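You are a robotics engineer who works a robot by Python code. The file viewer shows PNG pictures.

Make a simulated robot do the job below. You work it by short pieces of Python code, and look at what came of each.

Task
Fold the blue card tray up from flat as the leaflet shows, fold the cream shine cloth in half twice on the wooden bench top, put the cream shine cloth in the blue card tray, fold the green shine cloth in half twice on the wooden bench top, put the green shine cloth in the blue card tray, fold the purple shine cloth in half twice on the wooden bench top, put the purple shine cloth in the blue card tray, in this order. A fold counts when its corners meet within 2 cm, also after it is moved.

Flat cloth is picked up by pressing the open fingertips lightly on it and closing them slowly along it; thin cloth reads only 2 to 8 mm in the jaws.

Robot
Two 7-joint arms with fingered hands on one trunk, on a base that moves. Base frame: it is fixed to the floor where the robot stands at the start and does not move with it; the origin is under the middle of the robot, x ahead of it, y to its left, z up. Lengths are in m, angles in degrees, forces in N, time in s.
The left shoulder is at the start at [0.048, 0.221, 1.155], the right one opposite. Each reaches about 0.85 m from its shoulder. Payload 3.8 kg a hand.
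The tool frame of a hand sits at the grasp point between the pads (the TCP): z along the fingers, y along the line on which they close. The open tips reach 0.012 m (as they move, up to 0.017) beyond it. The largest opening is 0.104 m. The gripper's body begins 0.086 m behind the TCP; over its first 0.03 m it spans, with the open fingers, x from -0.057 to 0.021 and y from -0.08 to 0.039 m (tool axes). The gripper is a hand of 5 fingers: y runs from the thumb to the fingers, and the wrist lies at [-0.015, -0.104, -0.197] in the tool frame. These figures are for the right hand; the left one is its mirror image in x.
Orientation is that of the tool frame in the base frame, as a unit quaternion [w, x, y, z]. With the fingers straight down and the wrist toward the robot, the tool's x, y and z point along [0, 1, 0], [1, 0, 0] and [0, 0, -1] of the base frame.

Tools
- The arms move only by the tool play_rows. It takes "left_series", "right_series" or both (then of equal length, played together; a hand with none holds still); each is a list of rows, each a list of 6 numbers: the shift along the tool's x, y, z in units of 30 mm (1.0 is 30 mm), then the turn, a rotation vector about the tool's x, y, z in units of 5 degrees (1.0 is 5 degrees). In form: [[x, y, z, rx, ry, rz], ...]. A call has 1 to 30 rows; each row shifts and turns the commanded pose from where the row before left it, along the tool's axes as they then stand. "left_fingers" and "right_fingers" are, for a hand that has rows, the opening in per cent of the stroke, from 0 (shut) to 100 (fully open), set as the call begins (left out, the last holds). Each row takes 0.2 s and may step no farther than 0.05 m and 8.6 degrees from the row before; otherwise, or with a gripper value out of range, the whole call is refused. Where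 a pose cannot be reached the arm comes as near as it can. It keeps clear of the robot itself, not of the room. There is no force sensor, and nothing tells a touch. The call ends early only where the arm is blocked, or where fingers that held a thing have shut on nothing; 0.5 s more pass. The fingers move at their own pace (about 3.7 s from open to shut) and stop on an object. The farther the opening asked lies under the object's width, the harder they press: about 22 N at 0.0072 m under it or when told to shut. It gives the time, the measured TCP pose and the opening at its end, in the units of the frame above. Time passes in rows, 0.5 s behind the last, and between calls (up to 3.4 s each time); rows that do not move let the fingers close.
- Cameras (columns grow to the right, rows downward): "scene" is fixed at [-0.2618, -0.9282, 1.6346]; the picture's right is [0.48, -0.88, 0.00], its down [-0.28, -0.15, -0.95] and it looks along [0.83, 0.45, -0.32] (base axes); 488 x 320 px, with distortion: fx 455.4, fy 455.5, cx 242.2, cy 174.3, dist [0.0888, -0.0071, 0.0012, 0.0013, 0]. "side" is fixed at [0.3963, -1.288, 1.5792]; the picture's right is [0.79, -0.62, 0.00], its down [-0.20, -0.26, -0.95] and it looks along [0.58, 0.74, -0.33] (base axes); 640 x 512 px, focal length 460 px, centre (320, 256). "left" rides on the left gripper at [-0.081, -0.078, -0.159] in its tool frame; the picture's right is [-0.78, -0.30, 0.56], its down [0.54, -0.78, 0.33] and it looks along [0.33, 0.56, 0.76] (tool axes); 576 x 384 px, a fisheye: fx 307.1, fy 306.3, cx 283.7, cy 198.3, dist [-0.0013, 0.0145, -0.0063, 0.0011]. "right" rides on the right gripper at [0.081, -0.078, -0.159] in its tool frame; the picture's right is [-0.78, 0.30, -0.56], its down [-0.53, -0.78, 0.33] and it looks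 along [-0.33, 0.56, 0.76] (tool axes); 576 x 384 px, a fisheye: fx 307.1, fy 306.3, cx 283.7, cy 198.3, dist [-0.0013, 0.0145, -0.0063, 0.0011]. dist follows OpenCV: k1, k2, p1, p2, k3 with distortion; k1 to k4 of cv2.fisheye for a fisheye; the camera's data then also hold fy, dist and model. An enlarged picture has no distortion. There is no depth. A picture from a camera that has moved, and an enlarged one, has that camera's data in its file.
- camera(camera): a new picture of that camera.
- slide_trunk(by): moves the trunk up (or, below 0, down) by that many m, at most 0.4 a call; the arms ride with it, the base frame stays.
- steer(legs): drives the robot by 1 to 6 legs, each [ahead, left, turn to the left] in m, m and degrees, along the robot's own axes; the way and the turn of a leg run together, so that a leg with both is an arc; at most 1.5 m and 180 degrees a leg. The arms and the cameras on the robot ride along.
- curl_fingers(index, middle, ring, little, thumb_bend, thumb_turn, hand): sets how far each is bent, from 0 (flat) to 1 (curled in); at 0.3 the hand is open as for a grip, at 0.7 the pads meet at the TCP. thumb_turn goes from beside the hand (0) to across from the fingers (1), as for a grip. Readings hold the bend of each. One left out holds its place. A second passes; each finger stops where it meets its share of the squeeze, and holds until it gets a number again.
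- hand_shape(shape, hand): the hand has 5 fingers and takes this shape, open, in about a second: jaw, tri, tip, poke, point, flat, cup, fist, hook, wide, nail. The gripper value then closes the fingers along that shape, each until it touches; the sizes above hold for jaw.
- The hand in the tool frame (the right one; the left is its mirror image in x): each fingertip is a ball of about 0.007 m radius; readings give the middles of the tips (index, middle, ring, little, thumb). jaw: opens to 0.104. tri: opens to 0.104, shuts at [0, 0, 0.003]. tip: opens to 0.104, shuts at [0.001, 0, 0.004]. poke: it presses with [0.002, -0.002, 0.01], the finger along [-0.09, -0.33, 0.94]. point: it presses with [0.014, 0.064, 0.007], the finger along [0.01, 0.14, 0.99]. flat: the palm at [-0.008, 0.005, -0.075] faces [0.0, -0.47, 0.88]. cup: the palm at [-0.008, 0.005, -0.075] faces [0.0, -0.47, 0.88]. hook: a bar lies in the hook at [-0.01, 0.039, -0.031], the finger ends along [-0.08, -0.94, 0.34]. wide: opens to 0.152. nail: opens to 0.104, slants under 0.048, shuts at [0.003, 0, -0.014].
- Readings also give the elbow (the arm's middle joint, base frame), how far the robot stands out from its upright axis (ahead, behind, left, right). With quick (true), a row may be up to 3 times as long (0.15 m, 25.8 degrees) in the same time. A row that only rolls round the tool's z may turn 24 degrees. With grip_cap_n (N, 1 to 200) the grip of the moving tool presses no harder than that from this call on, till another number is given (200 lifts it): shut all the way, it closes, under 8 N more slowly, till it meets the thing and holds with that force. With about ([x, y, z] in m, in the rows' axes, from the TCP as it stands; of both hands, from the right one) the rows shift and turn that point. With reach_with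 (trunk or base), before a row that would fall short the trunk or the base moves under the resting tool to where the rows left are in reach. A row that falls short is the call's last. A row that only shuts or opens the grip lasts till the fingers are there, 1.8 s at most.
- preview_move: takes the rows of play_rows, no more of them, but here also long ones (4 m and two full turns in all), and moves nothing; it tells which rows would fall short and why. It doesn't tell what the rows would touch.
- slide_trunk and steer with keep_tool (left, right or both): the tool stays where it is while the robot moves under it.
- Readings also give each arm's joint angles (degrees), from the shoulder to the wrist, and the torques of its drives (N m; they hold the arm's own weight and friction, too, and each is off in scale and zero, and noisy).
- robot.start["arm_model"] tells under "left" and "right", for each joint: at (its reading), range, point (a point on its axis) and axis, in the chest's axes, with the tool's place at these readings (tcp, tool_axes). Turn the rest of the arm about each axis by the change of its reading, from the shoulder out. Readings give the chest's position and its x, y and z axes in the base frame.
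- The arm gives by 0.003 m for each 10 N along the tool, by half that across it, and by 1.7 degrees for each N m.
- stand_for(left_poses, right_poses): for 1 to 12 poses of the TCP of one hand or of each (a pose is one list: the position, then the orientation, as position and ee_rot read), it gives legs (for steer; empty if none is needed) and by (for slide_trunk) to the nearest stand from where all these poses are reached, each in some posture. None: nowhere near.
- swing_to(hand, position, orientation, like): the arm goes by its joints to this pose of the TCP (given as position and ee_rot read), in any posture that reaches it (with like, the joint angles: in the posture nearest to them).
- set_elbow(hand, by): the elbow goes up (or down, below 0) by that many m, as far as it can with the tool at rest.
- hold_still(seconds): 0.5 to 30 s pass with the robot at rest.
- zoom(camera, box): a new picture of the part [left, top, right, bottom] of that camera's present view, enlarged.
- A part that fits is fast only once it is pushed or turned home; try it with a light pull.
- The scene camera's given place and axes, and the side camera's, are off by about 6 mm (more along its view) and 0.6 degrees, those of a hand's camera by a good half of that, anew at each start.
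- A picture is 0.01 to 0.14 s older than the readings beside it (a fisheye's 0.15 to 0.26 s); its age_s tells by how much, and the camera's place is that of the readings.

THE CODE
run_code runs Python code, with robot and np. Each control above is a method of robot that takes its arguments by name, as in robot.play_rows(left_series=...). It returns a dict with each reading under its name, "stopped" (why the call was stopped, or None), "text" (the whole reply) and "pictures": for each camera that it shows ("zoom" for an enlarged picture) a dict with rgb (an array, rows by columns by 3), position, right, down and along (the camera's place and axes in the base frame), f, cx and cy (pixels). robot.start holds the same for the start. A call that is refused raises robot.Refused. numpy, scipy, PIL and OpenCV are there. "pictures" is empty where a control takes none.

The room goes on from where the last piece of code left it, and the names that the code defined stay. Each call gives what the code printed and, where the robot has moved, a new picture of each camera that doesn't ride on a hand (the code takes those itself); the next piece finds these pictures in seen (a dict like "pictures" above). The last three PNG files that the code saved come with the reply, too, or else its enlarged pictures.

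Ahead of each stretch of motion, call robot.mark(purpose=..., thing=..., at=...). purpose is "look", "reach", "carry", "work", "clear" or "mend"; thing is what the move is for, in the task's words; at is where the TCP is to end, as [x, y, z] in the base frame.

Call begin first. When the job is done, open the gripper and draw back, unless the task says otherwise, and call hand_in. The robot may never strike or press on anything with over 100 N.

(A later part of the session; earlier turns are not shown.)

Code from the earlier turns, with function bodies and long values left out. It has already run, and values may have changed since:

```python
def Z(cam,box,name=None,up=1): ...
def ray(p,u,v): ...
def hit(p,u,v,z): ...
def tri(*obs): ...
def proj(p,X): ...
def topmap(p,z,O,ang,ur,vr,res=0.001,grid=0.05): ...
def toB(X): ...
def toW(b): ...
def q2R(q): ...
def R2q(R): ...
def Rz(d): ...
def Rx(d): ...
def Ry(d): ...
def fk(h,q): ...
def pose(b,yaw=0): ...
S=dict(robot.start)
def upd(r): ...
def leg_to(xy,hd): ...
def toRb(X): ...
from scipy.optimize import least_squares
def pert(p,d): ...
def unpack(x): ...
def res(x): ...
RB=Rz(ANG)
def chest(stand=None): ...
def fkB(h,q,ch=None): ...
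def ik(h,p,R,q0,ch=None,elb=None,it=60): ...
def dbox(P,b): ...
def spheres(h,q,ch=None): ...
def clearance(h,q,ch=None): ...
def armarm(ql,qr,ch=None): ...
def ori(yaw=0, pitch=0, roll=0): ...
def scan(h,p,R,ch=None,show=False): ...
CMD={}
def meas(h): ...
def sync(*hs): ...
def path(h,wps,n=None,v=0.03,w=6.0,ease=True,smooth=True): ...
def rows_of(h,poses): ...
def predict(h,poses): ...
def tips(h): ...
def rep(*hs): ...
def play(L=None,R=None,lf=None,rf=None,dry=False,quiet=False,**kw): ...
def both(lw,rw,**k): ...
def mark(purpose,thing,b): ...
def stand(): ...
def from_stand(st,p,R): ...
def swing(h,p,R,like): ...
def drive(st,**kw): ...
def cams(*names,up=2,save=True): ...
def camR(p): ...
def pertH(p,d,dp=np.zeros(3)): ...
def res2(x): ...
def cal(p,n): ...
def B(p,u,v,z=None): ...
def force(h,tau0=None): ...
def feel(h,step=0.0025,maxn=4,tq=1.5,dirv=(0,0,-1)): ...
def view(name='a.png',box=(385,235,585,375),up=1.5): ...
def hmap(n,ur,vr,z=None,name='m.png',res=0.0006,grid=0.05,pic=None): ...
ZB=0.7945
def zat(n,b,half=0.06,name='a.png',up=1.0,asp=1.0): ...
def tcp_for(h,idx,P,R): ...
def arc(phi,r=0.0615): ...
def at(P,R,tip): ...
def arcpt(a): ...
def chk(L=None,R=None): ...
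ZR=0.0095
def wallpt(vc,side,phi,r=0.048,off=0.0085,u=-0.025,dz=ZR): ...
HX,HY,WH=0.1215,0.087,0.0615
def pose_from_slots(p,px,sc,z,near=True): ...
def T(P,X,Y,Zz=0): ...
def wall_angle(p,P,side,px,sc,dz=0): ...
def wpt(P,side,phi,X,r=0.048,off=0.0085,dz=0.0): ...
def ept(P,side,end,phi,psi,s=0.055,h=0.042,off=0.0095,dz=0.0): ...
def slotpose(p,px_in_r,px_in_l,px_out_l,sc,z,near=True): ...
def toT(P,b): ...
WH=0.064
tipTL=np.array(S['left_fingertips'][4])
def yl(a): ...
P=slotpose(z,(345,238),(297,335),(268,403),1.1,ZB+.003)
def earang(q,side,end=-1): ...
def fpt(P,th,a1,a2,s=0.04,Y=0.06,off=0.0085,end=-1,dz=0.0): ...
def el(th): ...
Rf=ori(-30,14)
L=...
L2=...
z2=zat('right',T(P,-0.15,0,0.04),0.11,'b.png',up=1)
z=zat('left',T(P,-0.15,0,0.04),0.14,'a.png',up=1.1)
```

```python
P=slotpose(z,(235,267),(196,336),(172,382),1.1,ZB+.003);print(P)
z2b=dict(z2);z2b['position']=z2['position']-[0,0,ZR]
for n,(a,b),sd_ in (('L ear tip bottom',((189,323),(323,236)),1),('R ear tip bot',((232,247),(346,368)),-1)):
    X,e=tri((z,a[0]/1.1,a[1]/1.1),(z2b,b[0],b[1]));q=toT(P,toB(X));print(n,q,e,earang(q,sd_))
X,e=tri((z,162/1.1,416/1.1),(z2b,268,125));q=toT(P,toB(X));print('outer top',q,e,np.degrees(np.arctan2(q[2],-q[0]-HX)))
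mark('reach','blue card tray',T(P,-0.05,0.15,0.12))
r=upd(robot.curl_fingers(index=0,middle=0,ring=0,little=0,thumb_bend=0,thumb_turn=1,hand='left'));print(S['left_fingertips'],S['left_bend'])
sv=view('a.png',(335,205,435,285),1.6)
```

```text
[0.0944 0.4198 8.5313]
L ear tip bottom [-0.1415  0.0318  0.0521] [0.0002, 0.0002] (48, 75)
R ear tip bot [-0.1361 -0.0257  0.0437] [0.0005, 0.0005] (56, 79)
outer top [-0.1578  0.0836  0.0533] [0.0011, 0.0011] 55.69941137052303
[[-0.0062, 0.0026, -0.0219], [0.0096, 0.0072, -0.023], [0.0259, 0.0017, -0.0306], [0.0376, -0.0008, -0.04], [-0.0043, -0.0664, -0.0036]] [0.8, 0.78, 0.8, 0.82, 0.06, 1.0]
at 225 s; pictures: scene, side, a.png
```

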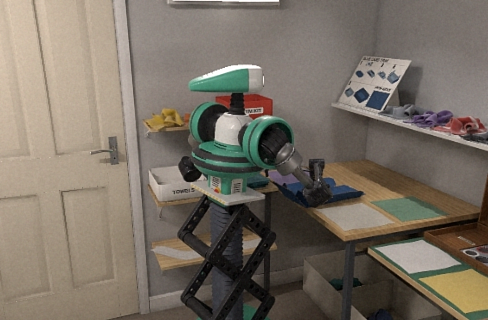

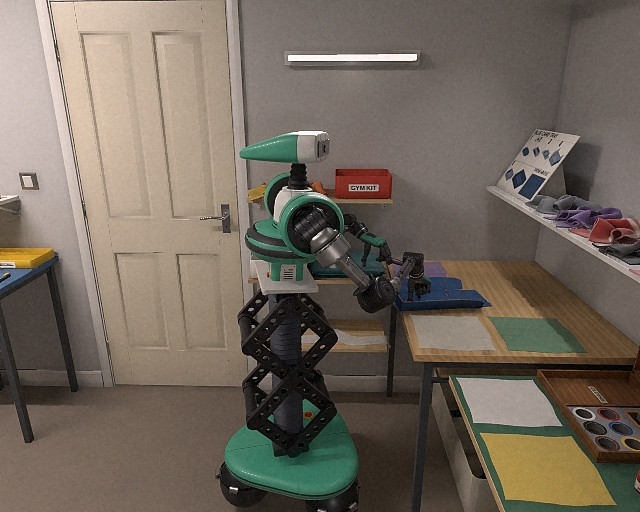

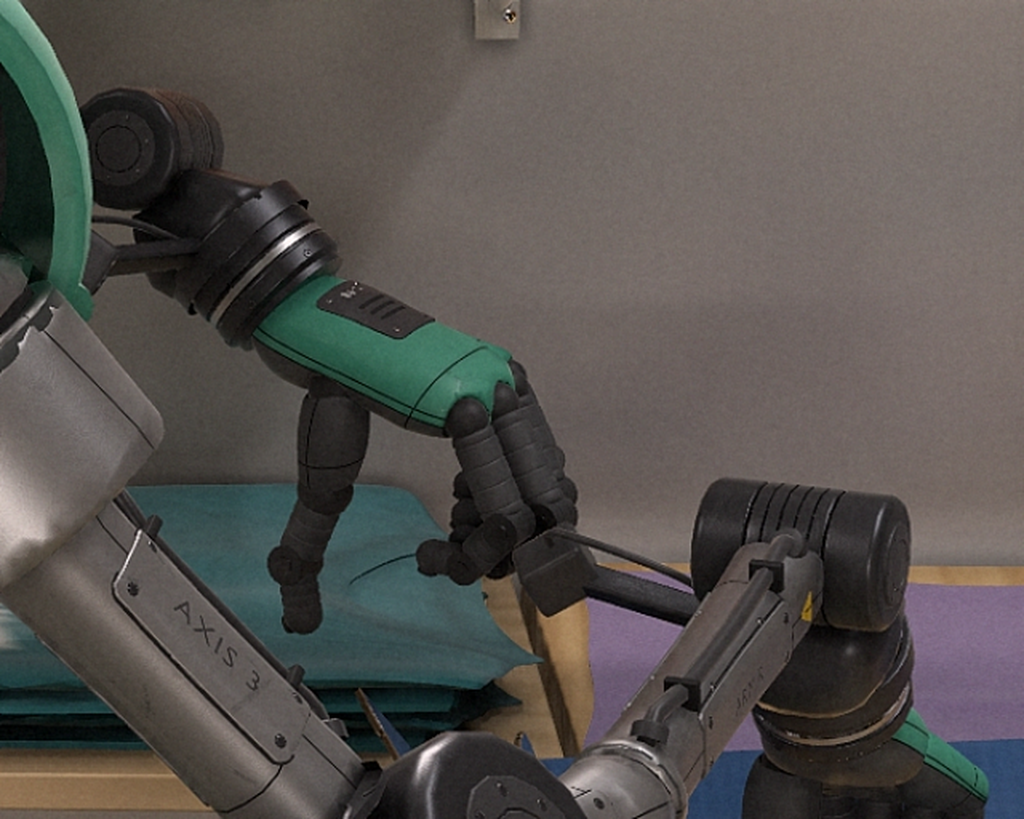

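```python
pr,Rr=CMD['right'];hd=P[2]
Rw=ori(hd+2,0,0)
Rr_=path('right',[(pr+[0,0,0.075],Rr),(T(P,-0.03,-0.15,0.11),ori(35,0)),(T(P,0.0,-0.17,0.095),Rw)],n=15)
L=[CMD['left']]*3+path('left',[(T(P,-0.1,0.13,0.16),ori(-55,6)),(T(P,0.0,0.07,0.13),ori(hd-90,0))],n=12)
if chk(L,Rr_):
    play(L=L,R=Rr_);r=upd(robot.hold_still(seconds=2))
print(S['left_fingertips'],S['left_bend'])
sv=Z('scene',[285,130,365,200],'a.png',2)
```

```text
chk left err 0.0 (-0.012, 'wr', 'upper') [ 56.  20. -31.  63.  73. -95. -73.] [-0.241  0.586  1.065]
 chk right err 0.0001 (0.08, 'palm2', 'bench') [ 35.  26. -41. 105.  13. -85.  47.] [-0.148 -0.051  0.998]
 armarm (0.058, 'palm2', 'cam')
[[-0.0062, 0.0026, -0.0219], [0.0096, 0.0072, -0.023], [0.0259, 0.0017, -0.0306], [0.0376, -0.0008, -0.04], [-0.0043, -0.0664, -0.0036]] [0.8, 0.78, 0.8, 0.82, 0.06, 1.0]
at 225 s; pictures: a.png
```

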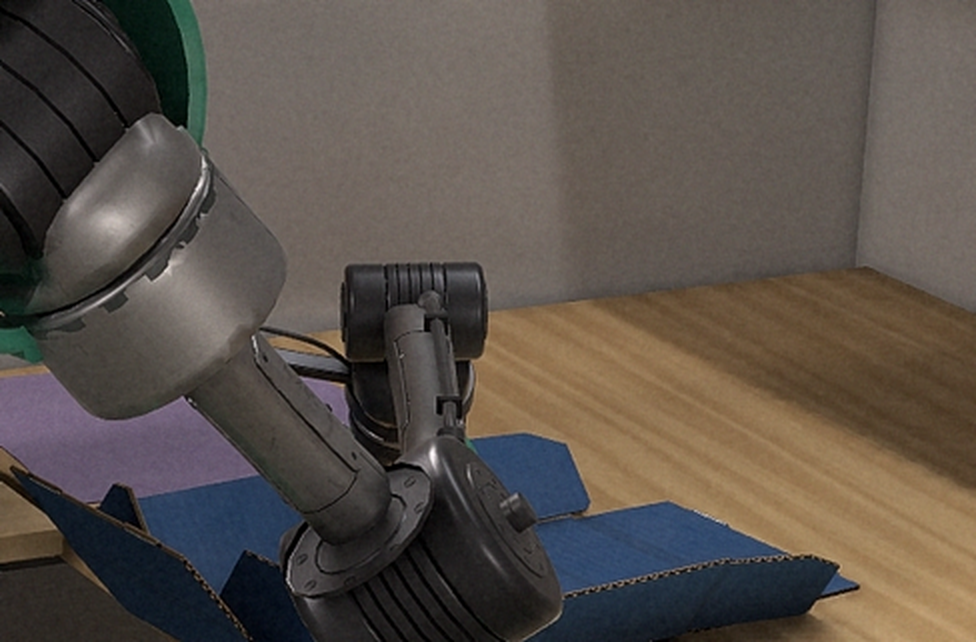

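```python
L=[CMD['left']]*3+path('left',[(T(P,-0.09,0.06,0.14),ori(-45,10)),(T(P,0.0,0.06,0.125),ori(hd-90,0))],n=12)
if chk(L,Rr_):
    play(L=L,R=Rr_);r=upd(robot.hold_still(seconds=2))
print(S['left_fingertips'],S['left_bend'])
sv=view('a.png',(375,215,495,320),1.7)
```

```text
chk left err 0.0 (0.035, 'elb', 'towel') [ 55.  19. -31.  64.  72. -95. -73.] [-0.24   0.581  1.061]
 chk right err 0.0001 (0.08, 'palm2', 'bench') [ 35.  26. -41. 105.  13. -85.  47.] [-0.148 -0.051  0.998]
 armarm (0.058, 'palm2', 'cam')
left p [0.0857 0.4799 0.9212] err mm [0.3 0.7 0.2] rot [0.1 0.  0.1] gap 0.1544 q [55.2, 18.7, -30.6, 63.8, 72.3, -94.9, -72.9] elb [-0.24   0.581  1.062] (0.038, 'elb', 'upper')
right p [0.1202 0.2526 0.8903] err mm [ 0.6  0.9 -0.7] rot [ 0.1 -0.   0.2] gap 0.104 q [34.9, 26.2, -40.7, 105.2, 13.5, -84.9, 47.0] elb [-0.148 -0.05   0.998] (0.146, 'palm2', 'bench')
[[-0.0105, 0.0963, -0.0248], [0.0115, 0.1057, -0.0197], [0.0314, 0.0981, -0.0242], [0.0531, 0.0758, -0.0358], [-0.0015, -0.078, -0.0077]] [0.0, 0.0, 0.0, 0.0, 0.03, 0.95]
at 231 s; pictures: scene, side, a.png
```

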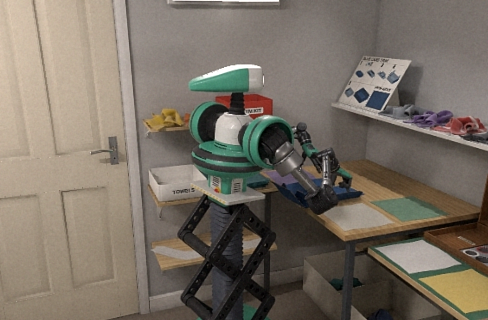

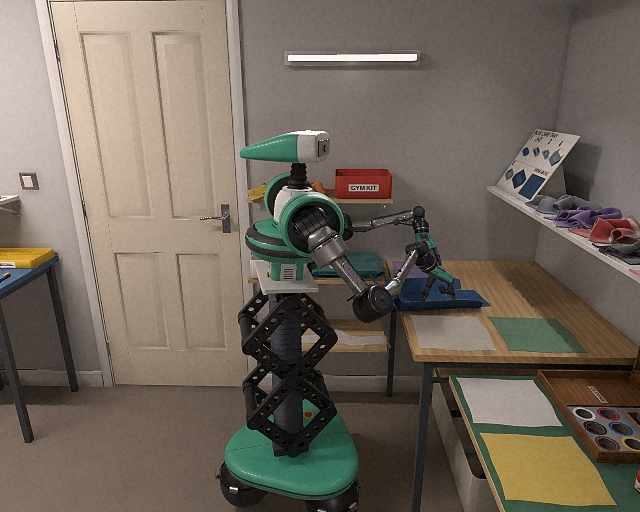

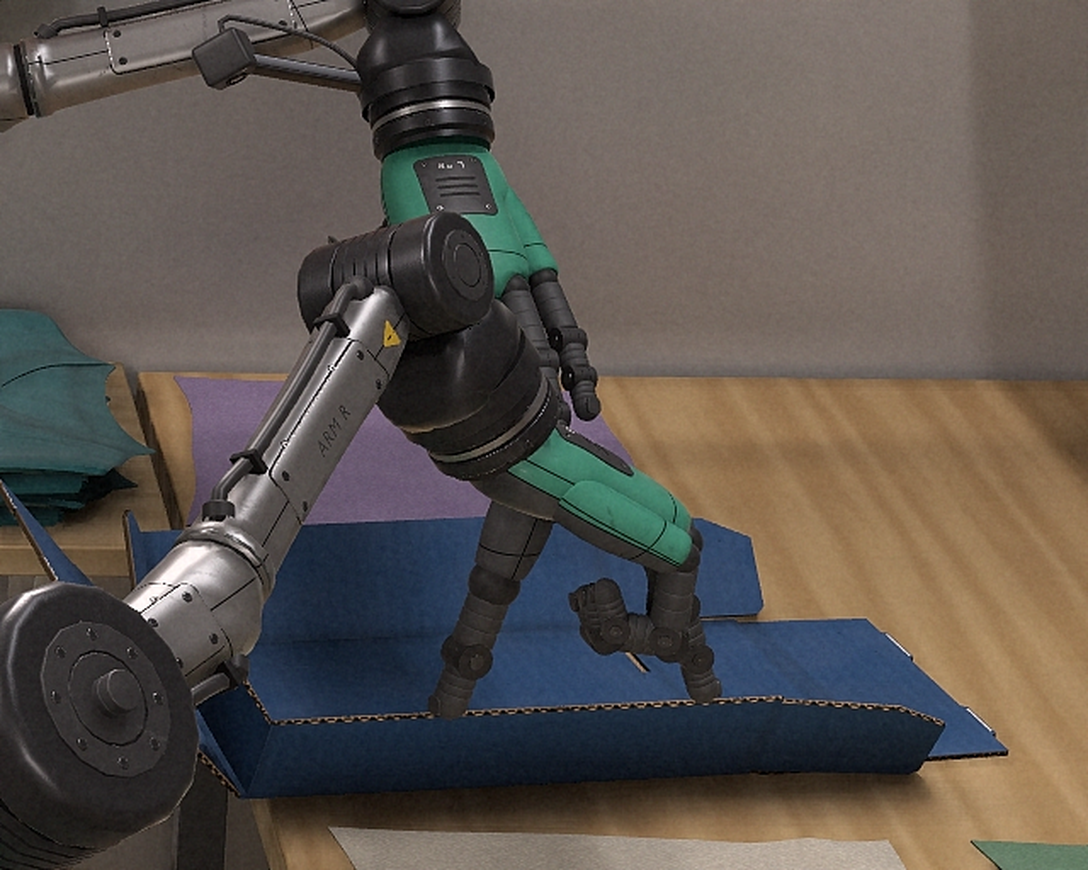

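```python
r=upd(robot.hand_shape(shape='wide',hand='left'));print(S['left_fingertips'],S['left_bend'])
r=upd(robot.curl_fingers(index=0,middle=0,ring=0,little=0,hand='left'));print(S['left_fingertips'],S['left_bend'])
f=np.array(S['left_fingertips']);print(np.linalg.norm(f[:3]-f[4],axis=1))
z=zat('left',T(P,0.02,0.0,0.07),0.15,'a.png',up=1.1)
```

```text
[[-0.0065, 0.0832, -0.0142], [0.0117, 0.0836, -0.0138], [0.0277, 0.0862, -0.0181], [0.0468, 0.0779, -0.0383], [0.0011, -0.0845, -0.0146]] [0.13, 0.15, 0.1, 0.0, 0.0, 1.0]
[[-0.0112, 0.0966, -0.0243], [0.0115, 0.0995, -0.0141], [0.0325, 0.0981, -0.0241], [0.0522, 0.0759, -0.0359], [-0.0006, -0.0834, -0.0157]] [0.0, 0.05, 0.0, 0.0, 0.0, 1.0]
[0.1805 0.1833 0.1847]
at 234 s; pictures: scene, side, a.png
```

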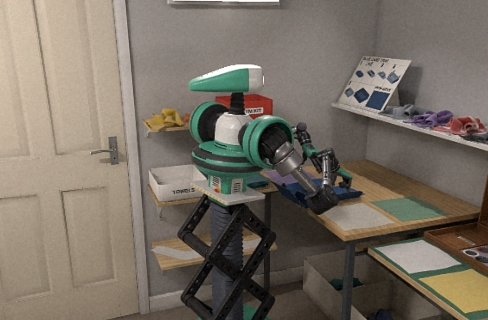

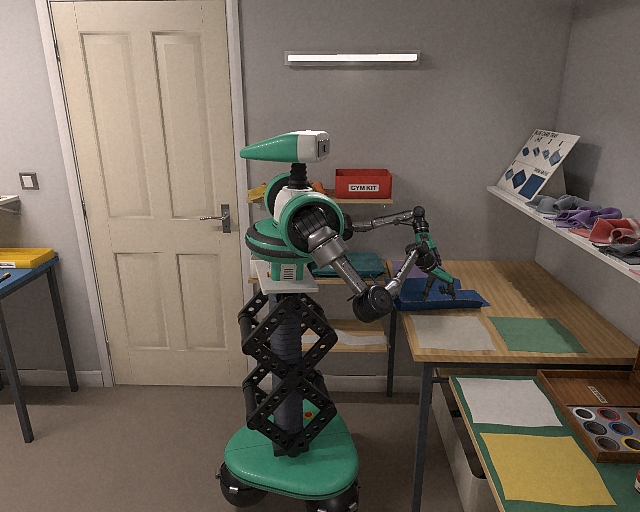

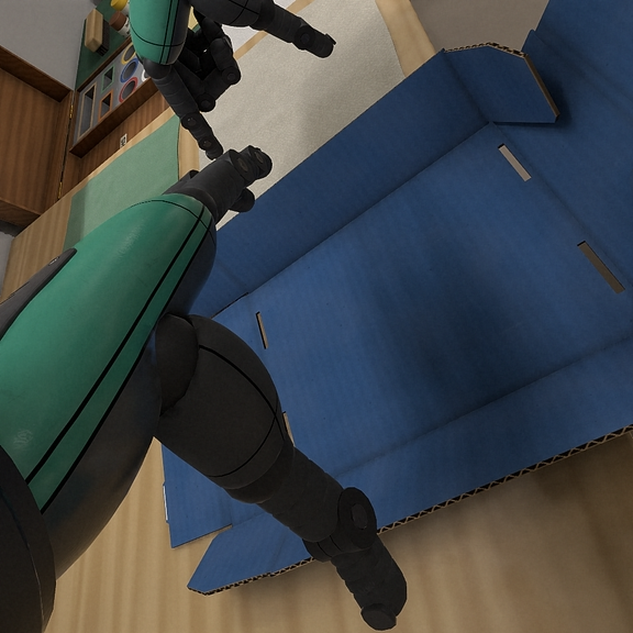

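```python
u,v,h=stand();mark('reach','blue card tray',T(P,0.05,0.06,0.045))
drive((u+0.053,v+0.005,h));print(S['left_fingertips'],S['right_fingertips'])
z=zat('left',T(P,0.02,0.0,0.05),0.16,'a.png',up=1.2)
```

```text
leg [ 0.052 -0.009  0.   ] None stand [-0.366  0.229 14.977]
[[-0.0112, 0.0961, -0.0249], [0.0112, 0.1052, -0.0189], [0.0325, 0.0981, -0.0241], [0.0522, 0.0759, -0.0359], [-0.0006, -0.0834, -0.0157]] [[0.0001, 0.0574, 0.0022], [-0.0093, -0.003, -0.0466], [-0.0255, -0.0067, -0.0554], [-0.0359, -0.008, -0.0613], [0.0005, -0.0589, 0.0022]]
at 235 s; pictures: scene, side, a.png
```

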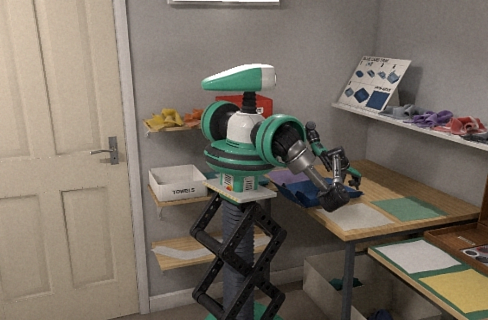

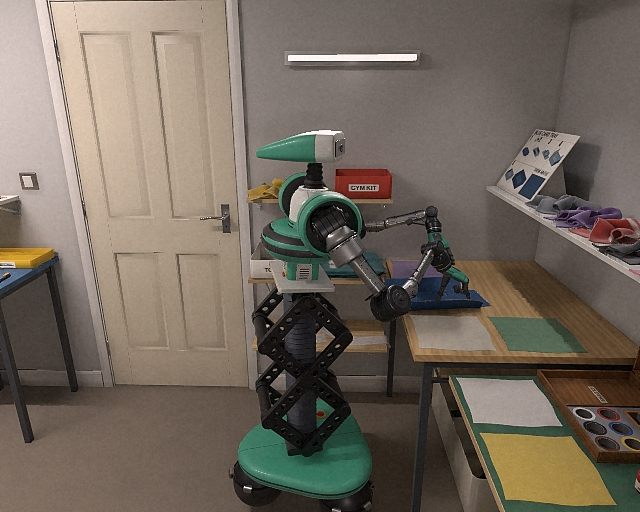

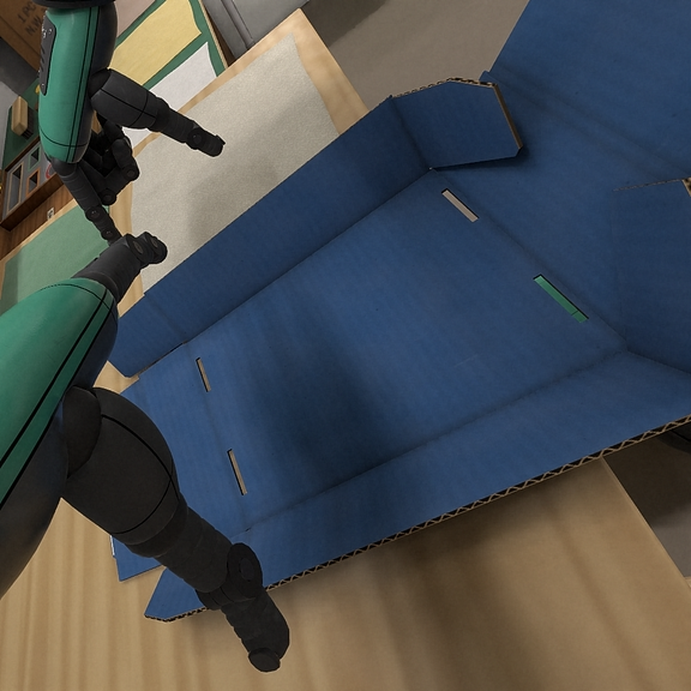

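```python
def fitpose(p,items,sc,z=None):
    A=np.array([m for m,_ in items],float);Bp=np.array([B(p,x/sc,y/sc,ZB+.003 if z is None else z)[:2] for _,(x,y) in items])
    a=A-A.mean(0);b=Bp-Bp.mean(0);th=np.arctan2((a[:,0]*b[:,1]-a[:,1]*b[:,0]).sum(),(a*b).sum());R2=Rz(np.degrees(th))[:2,:2]
    c=Bp.mean(0)-R2@A.mean(0);print('scale',np.sqrt((b*b).sum()/(a*a).sum()).round(4),'pts',((Bp-c)@R2).round(4).tolist());return np.array([*c,np.degrees(th)])
SX,SO,SI=0.114,0.0635,0.028
P=fitpose(z,[((-SX,-SO),(444,191)),((-SX,SO),(584,320)),((SX,-SO),(198,358)),((SX,SO),(244,494))],1.2);print(P)
print([toT(P,B(z,x/1.2,y/1.2,ZB+.003)).round(4) for x,y in((429,169),(626,350),(184,343),(245,531))])
hd=P[2];X0=0.048
tipTL=np.array(S['left_fingertips'][4]);tipM=np.array(S['left_fingertips'][1])
RL=ori(hd-90,6);Rw=ori(hd,0,25);midR=(np.array(S['right_fingertips'][0])+np.array(S['right_fingertips'][4]))/2
def edgeL(phi,out=0.0095,dn=0.005):
    a=np.radians(phi);return T(P,X0,HY+WH*np.cos(a)+out,WH*np.sin(a)-dn)
L=path('left',[at(edgeL(48,0.02,-0.02),RL,tipTL),at(edgeL(48,0.016),RL,tipTL)],n=8)
Rr_=path('right',[at(wpt(P,-1,56,X0,r=0.066,off=0.022,dz=ZR),Rw,midR),at(wpt(P,-1,56,X0,r=0.053,off=0.014,dz=ZR),Rw,midR)],n=8)
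sv_=dict(CMD);CMD['left']=L[-1];CMD['right']=Rr_[-1]
ts=np.linspace(0,1,7)
L2=path('left',[at(edgeL(48+42*t),RL,tipTL) for t in ts],n=12)
R2=path('right',[at(wpt(P,-1,56+34*t,X0,r=0.053,off=0.009,dz=ZR),Rw,midR) for t in ts],n=12);CMD.update(sv_)
if chk(L+L2,Rr_+R2): play(L=L,R=Rr_)
z=zat('left',T(P,0.04,0.0,0.05),0.16,'a.png',up=1.1)
z2=zat('right',T(P,0.04,0.0,0.05),0.16,'b.png',up=1.1)
```

```text
scale 1.0318 pts [[-0.1183, -0.0646], [-0.1181, 0.0643], [0.1178, -0.0643], [0.1186, 0.0646]]
[0.0877 0.4135 8.4464]
[array([-0.1224, -0.09  ,  0.0015]), array([-0.1211,  0.0879,  0.0015]), array([ 0.1268, -0.0887,  0.0015]), array([0.1276, 0.0884, 0.0015])]
 chk left err 0.0001 (0.036, 'elb', 'upper') [ 48.  14. -31.  60.  73. -86. -78.] [-0.199  0.56   1.029]
 chk right err 0.0 (0.083, 'palm2', 'bench') [ 24.  22. -35. 104.  18. -64.  55.] [-0.139 -0.04   0.967]
 armarm (0.087, 'palm2', 'palm2')
left p [0.1266 0.4814 0.8322] err mm [-0.1  0.2  0.5] rot [-0.   0.2 -0.1] gap 0.1657 q [48.0, 17.3, -28.9, 55.9, 74.3, -87.5, -84.6] elb [-0.205  0.575  1.033] (0.061, 'elb', 'upper')
right p [0.1549 0.2929 0.8439] err mm [-0.1  0.3  0.4] rot [-0.1  0.1  0.2] gap 0.104 q [20.7, 26.2, -32.5, 104.1, 21.0, -60.6, 52.8] elb [-0.149 -0.063  0.968] (0.084, 'palm2', 'bench')
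at 238 s; pictures: scene, side, a.png, b.png
```

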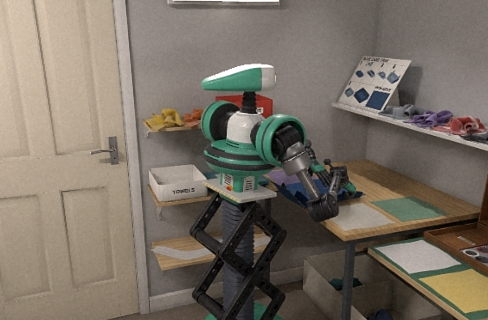

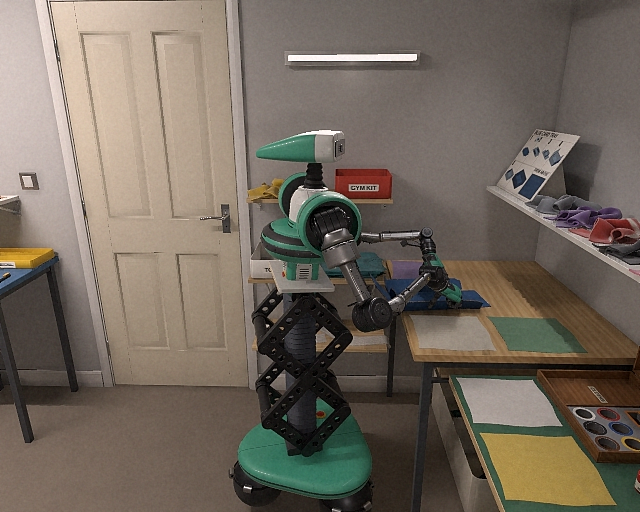

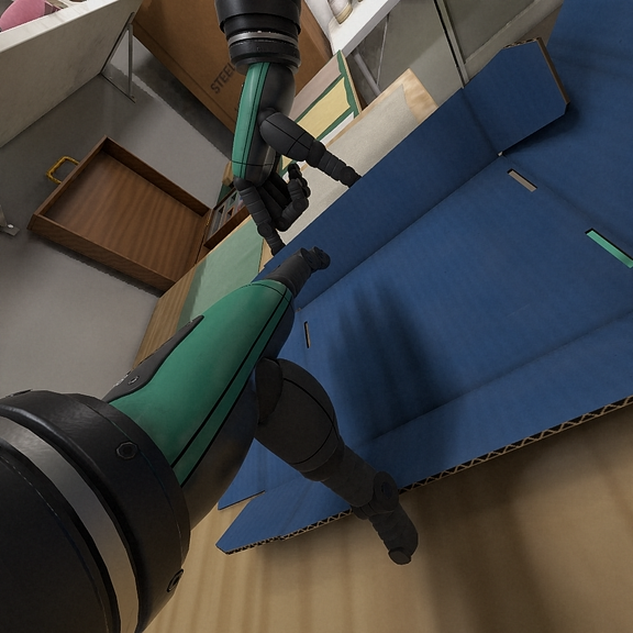

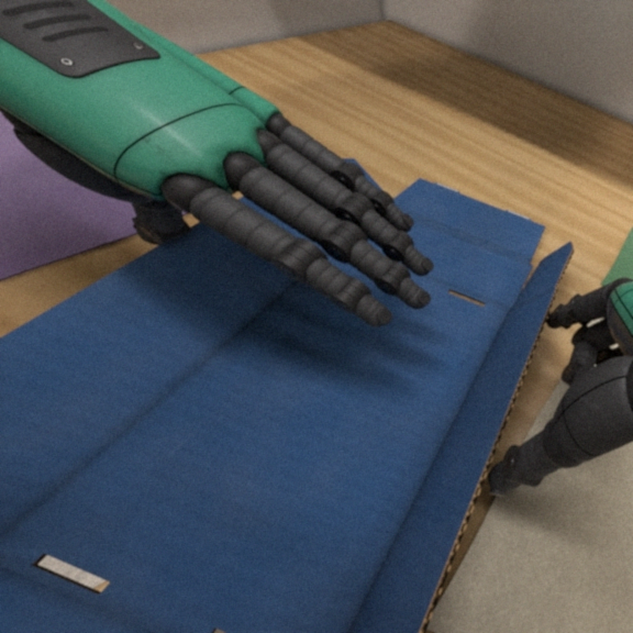

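```python
mark('work','blue card tray',L2[-1][0])
play(L=L2,R=R2)
z=zat('left',T(P,0.0,0.0,0.05),0.17,'a.png',up=1.2)
z2=zat('right',T(P,0.0,0.0,0.05),0.16,'b.png',up=1.2)
print(toT(P,tips('left')[4]),toT(P,tips('left')[1]),toT(P,tips('right')[0]),toT(P,tips('right')[4]))
```

```text
left p [0.1347 0.4346 0.8525] err mm [0.7 2.2 4.4] rot [1.3 0.  0.1] gap 0.166 q [48.2, 14.2, -30.9, 61.2, 71.5, -86.7, -77.0] elb [-0.197  0.561  1.03 ] (0.074, 'elb', 'upper')
right p [0.1507 0.3225 0.8611] err mm [ 0.6 -2.   0.7] rot [-0.2  0.1 -0.2] gap 0.0957 q [23.7, 21.9, -34.4, 103.7, 17.7, -64.7, 54.9] elb [-0.14  -0.038  0.966] (0.101, 'palm2', 'bench')
[0.0489 0.1002 0.0674] [ 0.061  -0.0893  0.084 ] [ 0.1064 -0.0984  0.063 ] [-0.0099 -0.0977  0.0634]
at 241 s; pictures: scene, side, a.png, b.png
```

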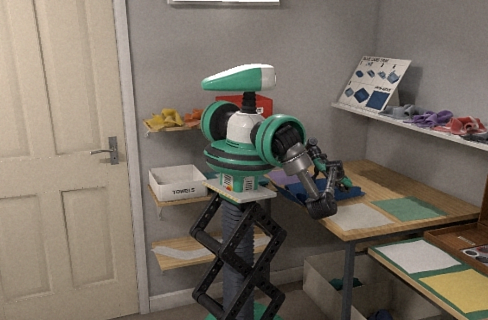

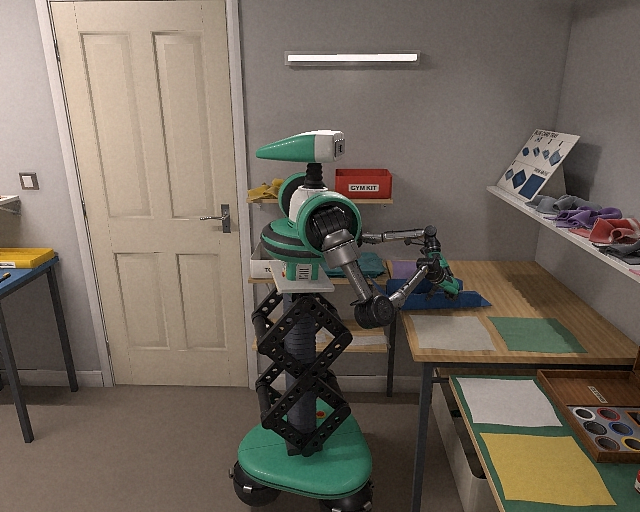

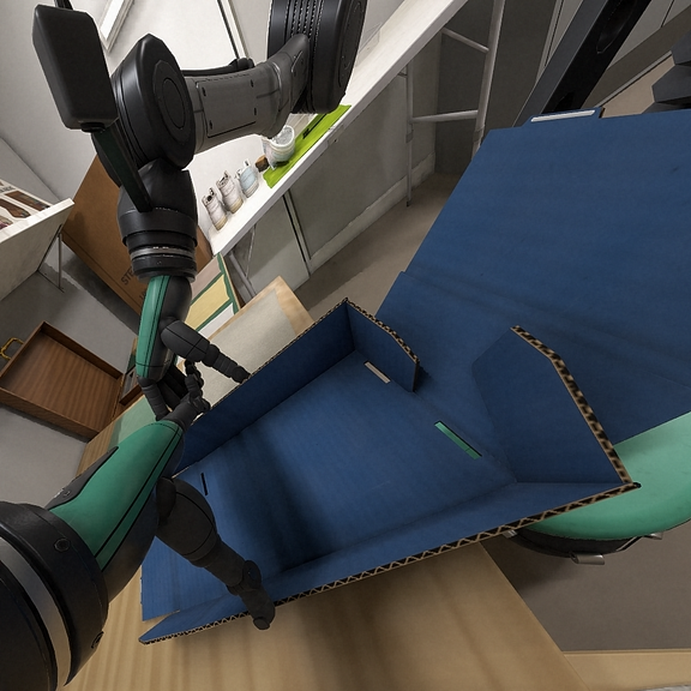

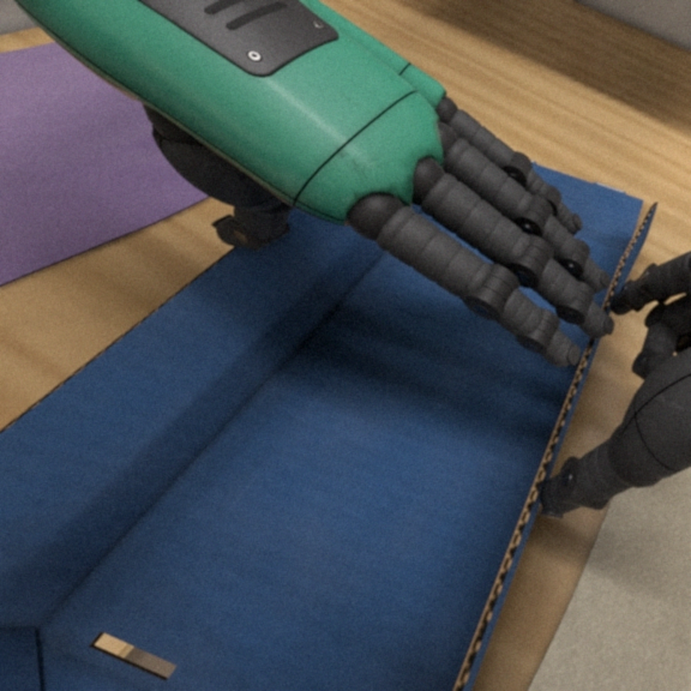

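```python
HX,HY,SX,SO=0.1235,0.088,0.1165,0.064
P=fitpose(z,[((-SX,-SO),(366,363)),((-SX,SO),(480,458)),((SX,-SO),(202,473)),((-SX,SI),(437,423))],1.2);print(P)
def onplane(p,u,v,P,axis,val,dz=0):
    o,d=ray(p,u,v);o=toT(P,toB(o-[0,0,dz]));d=Rz(-P[2])@RB.T@d;return o+d*(val-o[axis])/d[axis]
for n,(x,y) in {'L top':(637,486),'R top':(346,299),'L root':(517,482),'R root':(355,348)}.items(): print(n,onplane(z,x/1.2,y/1.2,P,0,-HX))
print(toT(P,tips('left')[4]),toT(P,tips('left')[1]))
z3=zat('left',tips('left')[4],0.035,'a.png',up=1)
z4=Z('scene',[295,160,365,210],'b.png',2)
```

```text
scale 1.0471 pts [[-0.12, -0.0677], [-0.1188, 0.0677], [0.1244, -0.0661], [-0.1187, 0.0302]]
[0.0887 0.3989 7.1235]
L top [-0.1235  0.1132  0.0552]
R top [-0.1235 -0.0901  0.0665]
L root [-0.1235  0.089  -0.0033]
R root [-0.1235 -0.0938  0.0045]
[0.0474 0.1159 0.0674] [ 0.0638 -0.0733  0.084 ]
at 244 s; pictures: a.png, b.png
```

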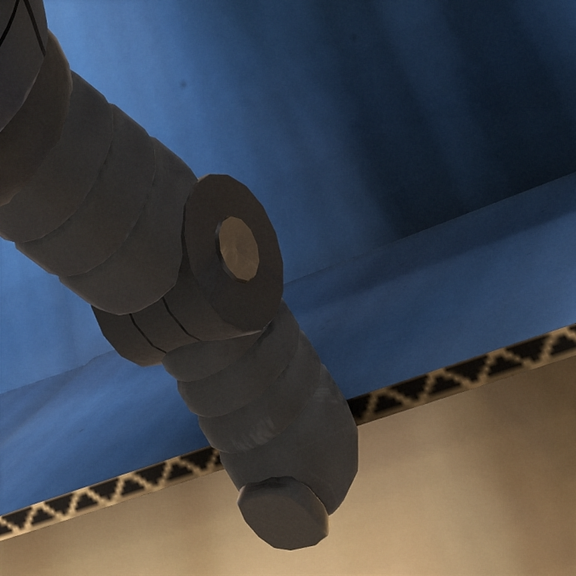

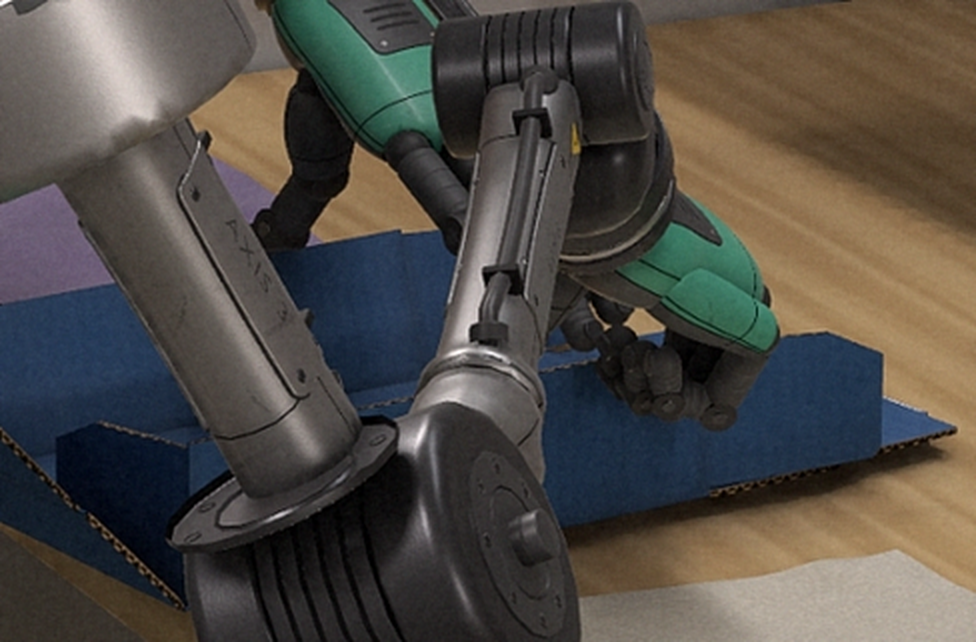

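```python
HX,HY,SX,SO,SI,WH=0.124,0.088,0.1176,0.064,0.0285,0.0625
def fit6(obs,x0,free):
    """obs: (pic,dz,fn(par)->tray pt,(u,v))"""
    keys=list(free)
    def f(x):
        par=dict(x0);par.update(zip(keys,x));R=Rz(par['hd'])@Ry(par['pitch'])@Rx(par['roll']);r=[]
        for p,dz,fn,uv in obs:
            X=toW(np.array([par['u'],par['v'],ZB+0.0015+par['z']+dz])+R@np.array(fn(par),float));d=np.linalg.norm(X-p['position'])
            r+=list((proj(p,X)[0]-uv)/p['f']*d*1000)
        return np.array(r)
    s=least_squares(f,[x0[k] for k in keys],x_scale=[0.002 if k in 'uvz' else 1 for k in keys]);par=dict(x0);par.update(zip(keys,s.x))
    print({k:round(float(v),4) for k,v in par.items()},'res mm',s.fun.round(1));return par
cs=lambda a:np.cos(np.radians(a));sn=lambda a:np.sin(np.radians(a))
top=lambda e,s,k:(lambda q:(e*HX,s*(HY+WH*cs(q[k])),WH*sn(q[k])))
fx=lambda *a:(lambda q:a)
sc4=cal(z4,'scene');A=np.array
ob=[(z,0,fx(-SX,-SO,.0015),A((366,363))/1.2),(z,0,fx(-SX,-SI,.0015),A((388,381))/1.2),(z,0,fx(-SX,SO,.0015),A((480,458))/1.2),(z,0,fx(SX,-SO,.0015),A((202,473))/1.2),(z,0,fx(-SX,SI,.0015),A((437,423))/1.2),
(z,0,top(-1,1,'pl'),A((637,486))/1.2),(z,0,top(-1,-1,'pr'),A((346,299))/1.2),
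(z2,ZR,fx(-SX,SO,.0015),A((97,638))/1.2),(z2,ZR,fx(-SX,SI,.0015),A((172,671))/1.2)]
par=fit6(ob,dict(u=P[0],v=P[1],z=0,hd=P[2],pitch=0,roll=0,pl=80,pr=90),['u','v','z','hd','pitch','roll','pl','pr'])
```

```text
{'u': 0.0909, 'v': 0.4032, 'z': 0.004, 'hd': 7.1206, 'pitch': -0.5034, 'roll': -3.3663, 'pl': 72.8059, 'pr': 85.6581} res mm [-1.5  3.1 -0.8  5.2 -6.9  3.8 -2.1 -0.  -3.   4.2 -2.   2.2  0.6 -1.1 -2.8  4.8 -3.6  6.3]
at 244 s; pictures: none, as the robot has not moved
```

```python
import inspect
rep()
```

```text
left p [0.1347 0.4346 0.8525] err mm [0.7 2.2 4.4] rot [1.3 0.  0.1] gap 0.166 q [48.2, 14.2, -30.9, 61.2, 71.5, -86.7, -77.0] elb [-0.197  0.561  1.03 ] (0.074, 'elb', 'upper')
right p [0.1507 0.3225 0.8611] err mm [ 0.6 -2.   0.7] rot [-0.2  0.1 -0.2] gap 0.0957 q [23.7, 21.9, -34.4, 103.7, 17.7, -64.7, 54.9] elb [-0.14  -0.038  0.966] (0.101, 'palm2', 'bench')
at 244 s; pictures: none, as the robot has not moved
```

```python
cams()
view('a.png')
zat('scene',T(P,0,0,0.04),0.22,'b.png',up=1.5,asp=1.3)
print(tips('left').round(4));print(tips('right').round(4))
print([toT(P,t).round(4) for t in tips('left')]);print([toT(P,t).round(4) for t in tips('right')])
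```

```text
[[0.1375 0.3402 0.8852]
 [0.1611 0.3341 0.88  ]
 [0.1811 0.3447 0.8847]
 [0.1971 0.3705 0.8947]
 [0.1213 0.5198 0.8634]]
[[0.2074 0.3318 0.859 ]
 [0.1519 0.2944 0.8995]
 [0.1509 0.2757 0.9007]
 [0.1513 0.2637 0.9017]
 [0.0923 0.3154 0.8594]]
[array([ 0.0412, -0.0643,  0.0892]), array([ 0.0638, -0.0733,  0.084 ]), array([ 0.0849, -0.0653,  0.0887]), array([ 0.104 , -0.0417,  0.0987]), array([0.0474, 0.1159, 0.0674])]
[array([ 0.1095, -0.0813,  0.063 ]), array([ 0.0497, -0.1116,  0.1035]), array([ 0.0464, -0.13  ,  0.1047]), array([ 0.0454, -0.142 ,  0.1057]), array([-0.0068, -0.0833,  0.0634])]
at 248 s; pictures: h.png, a.png, b.png
```

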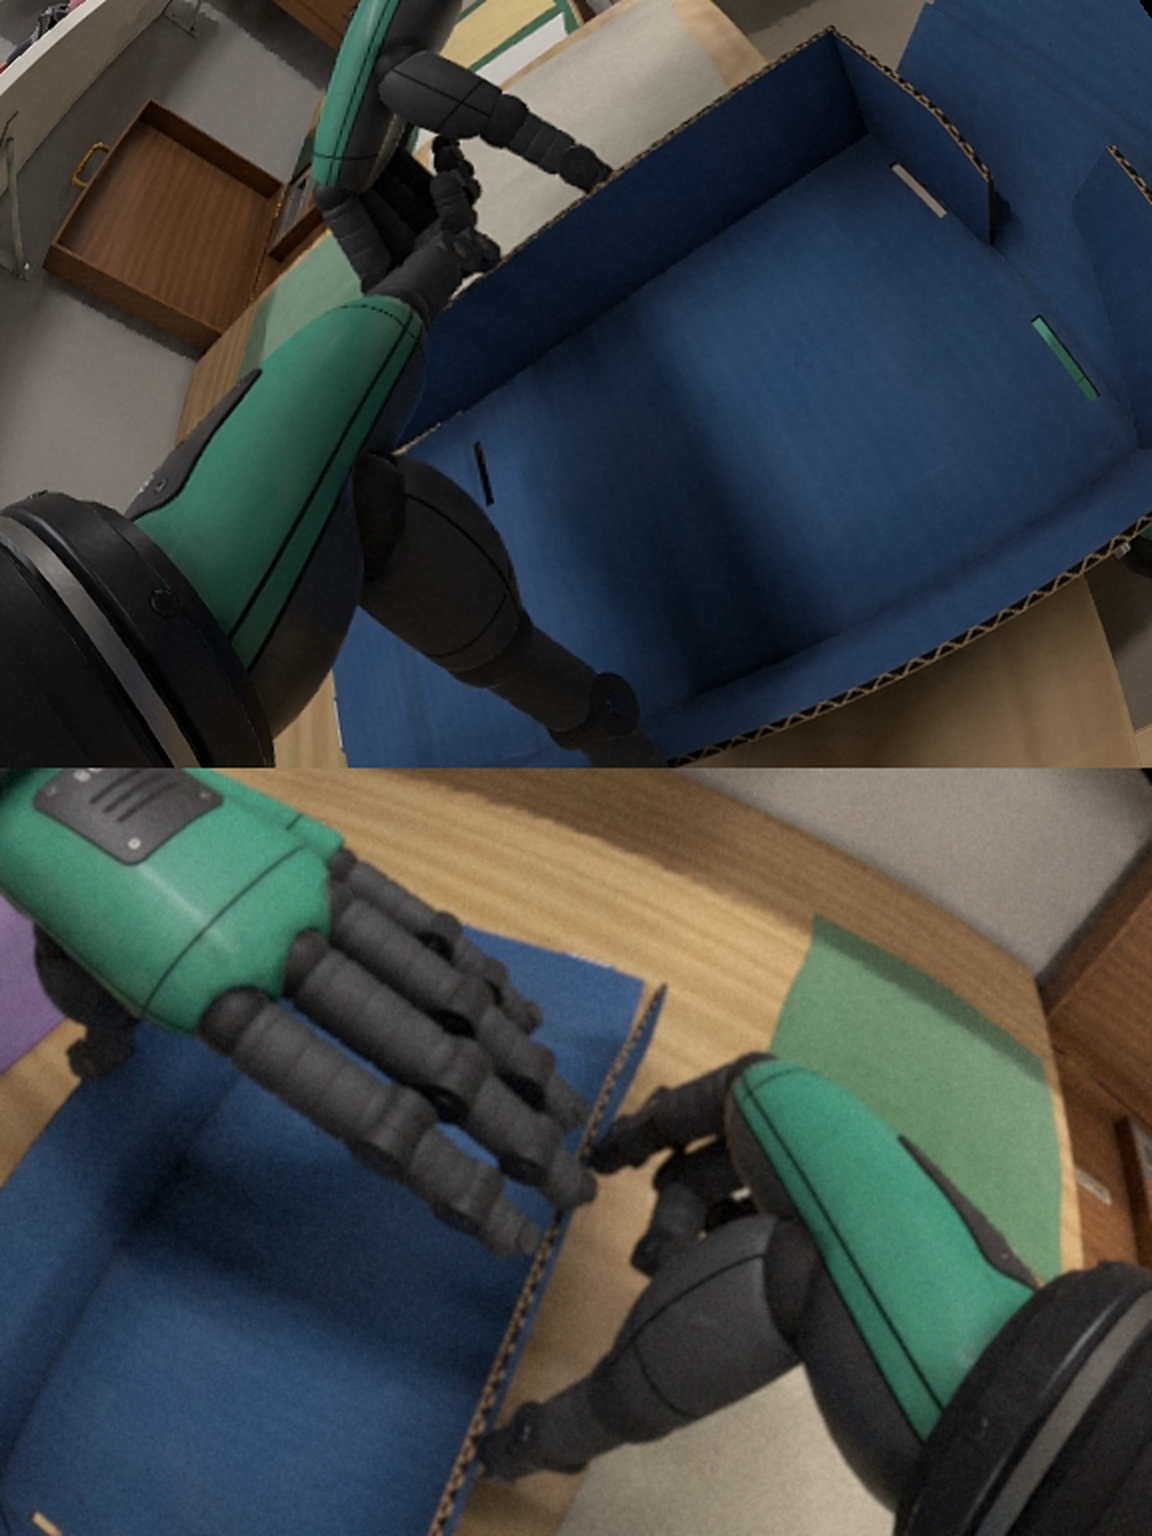

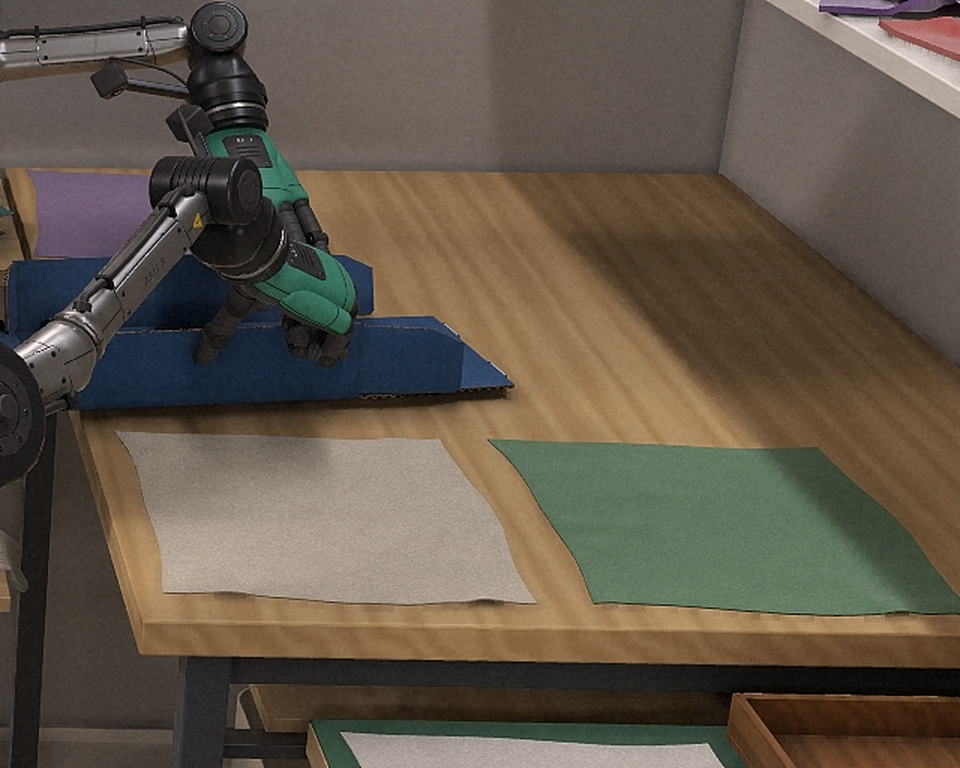

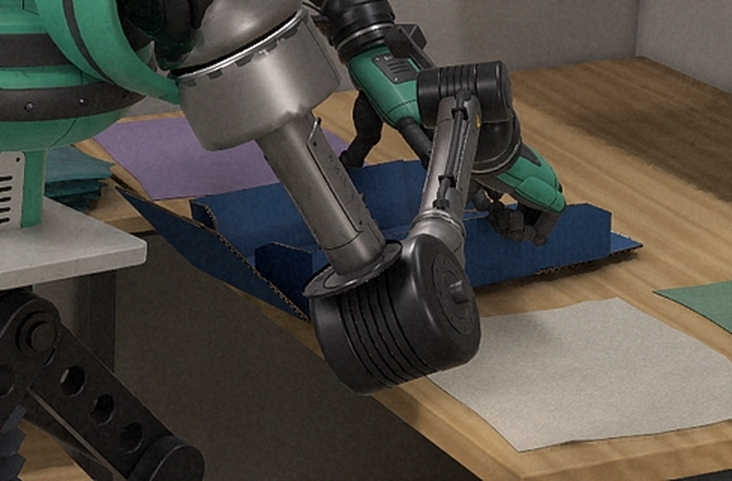

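```python
th=tips('left')[4]
p1=zat('right',th,0.06,'a.png',1.0)
p2=zat('scene',th,0.07,'b.png',1.0)
p3=zat('left',th,0.05,'c.png',1.0)
for p in(p1,p2,p3): print(p['rgb'].shape,proj(p,toW(th)).round(0), toB(p['position']).round(3))
print(proj(p1,toW(th+[0,0,0.0095])))
print(S['left_finger_bends'] if 'left_finger_bends' in S else [k for k in S])
```

```text
(576, 576, 3) [[304. 319.]] [0.073 0.318 1.037]
(321, 488, 3) [[244. 159.]] [-0.995 -1.465  1.634]
(576, 576, 3) [[278. 439.]] [0.04  0.513 1.006]
[[278.7727 292.9869]]
['stopped', 'text', 'time', 'left_position', 'left_ee_rot', 'left_finger_gap', 'left_shape', 'left_bend', 'left_fingertips', 'left_joint angles', 'left_joint torques', 'left_elbow', 'right_position', 'right_ee_rot', 'right_finger_gap', 'right_shape', 'right_bend', 'right_fingertips', 'right_joint angles', 'right_joint torques', 'right_elbow', 'trunk travel left (down, up)', 'robot x, y, heading', 'stands out', 'chest position', 'chest axes', 'pictures', 'arm_model', "left joints allow a turn about the tool's z of", "right joints allow a turn about the tool's z of"]
at 251 s; pictures: a.png, b.png, c.png
```

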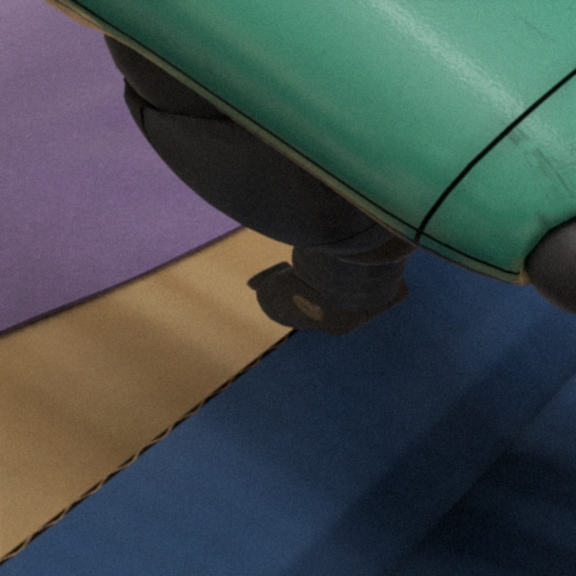

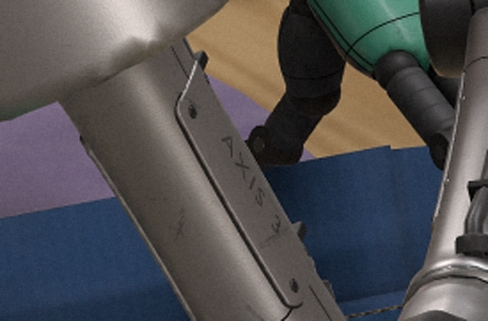

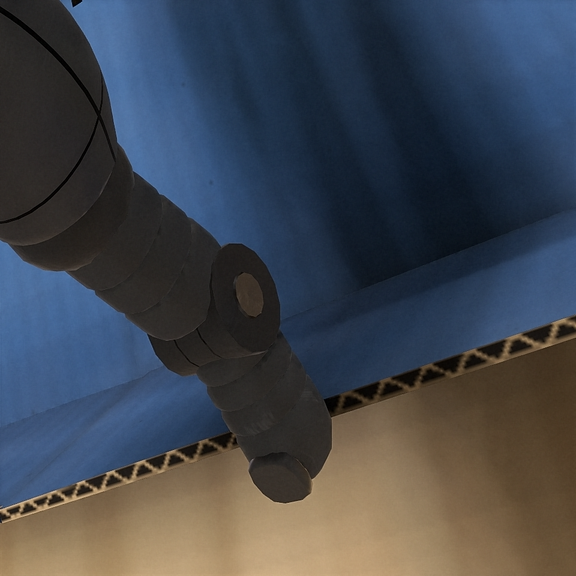

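```python
p0,R0_=CMD['left']
dY=Rz(hd)@np.array([0,-1,0.])
mark('work','blue card tray',p0+0.018*dY)
L=path('left',[(p0+0.009*dY,R0_)],n=3)
play(L=L); rep('right')
th=tips('left')[4]
p3=zat('left',th,0.05,'c.png',1.0);print(proj(p3,toW(th)))
cams(up=1.5);print(S['left_bend'],np.array(S['left_fingertips']).round(4))
```

```text
left p [0.136  0.425  0.8547] err mm [0.7 1.5 6.6] rot [1.7 0.1 0. ] gap 0.1663 q [48.3, 13.5, -31.5, 61.7, 70.8, -86.3, -75.9] elb [-0.195  0.557  1.03 ] (0.077, 'elb', 'upper')
right p [0.1509 0.3213 0.8616] err mm [ 0.8 -3.2  1.2] rot [-0.3 -0.1 -0.5] gap 0.0911 q [23.6, 21.9, -34.3, 103.8, 17.3, -64.9, 55.2] elb [-0.14  -0.038  0.966] (0.102, 'palm2', 'bench')
[[278.3398 435.8453]]
[0.01, 0.0, 0.0, 0.0, 0.0, 1.0] [[-0.0112  0.0961 -0.0249]
 [ 0.0112  0.1052 -0.0189]
 [ 0.0325  0.0981 -0.0241]
 [ 0.0522  0.0759 -0.0359]
 [-0.0005 -0.0851 -0.018 ]]
at 253 s; pictures: scene, side, c.png, h.png
```

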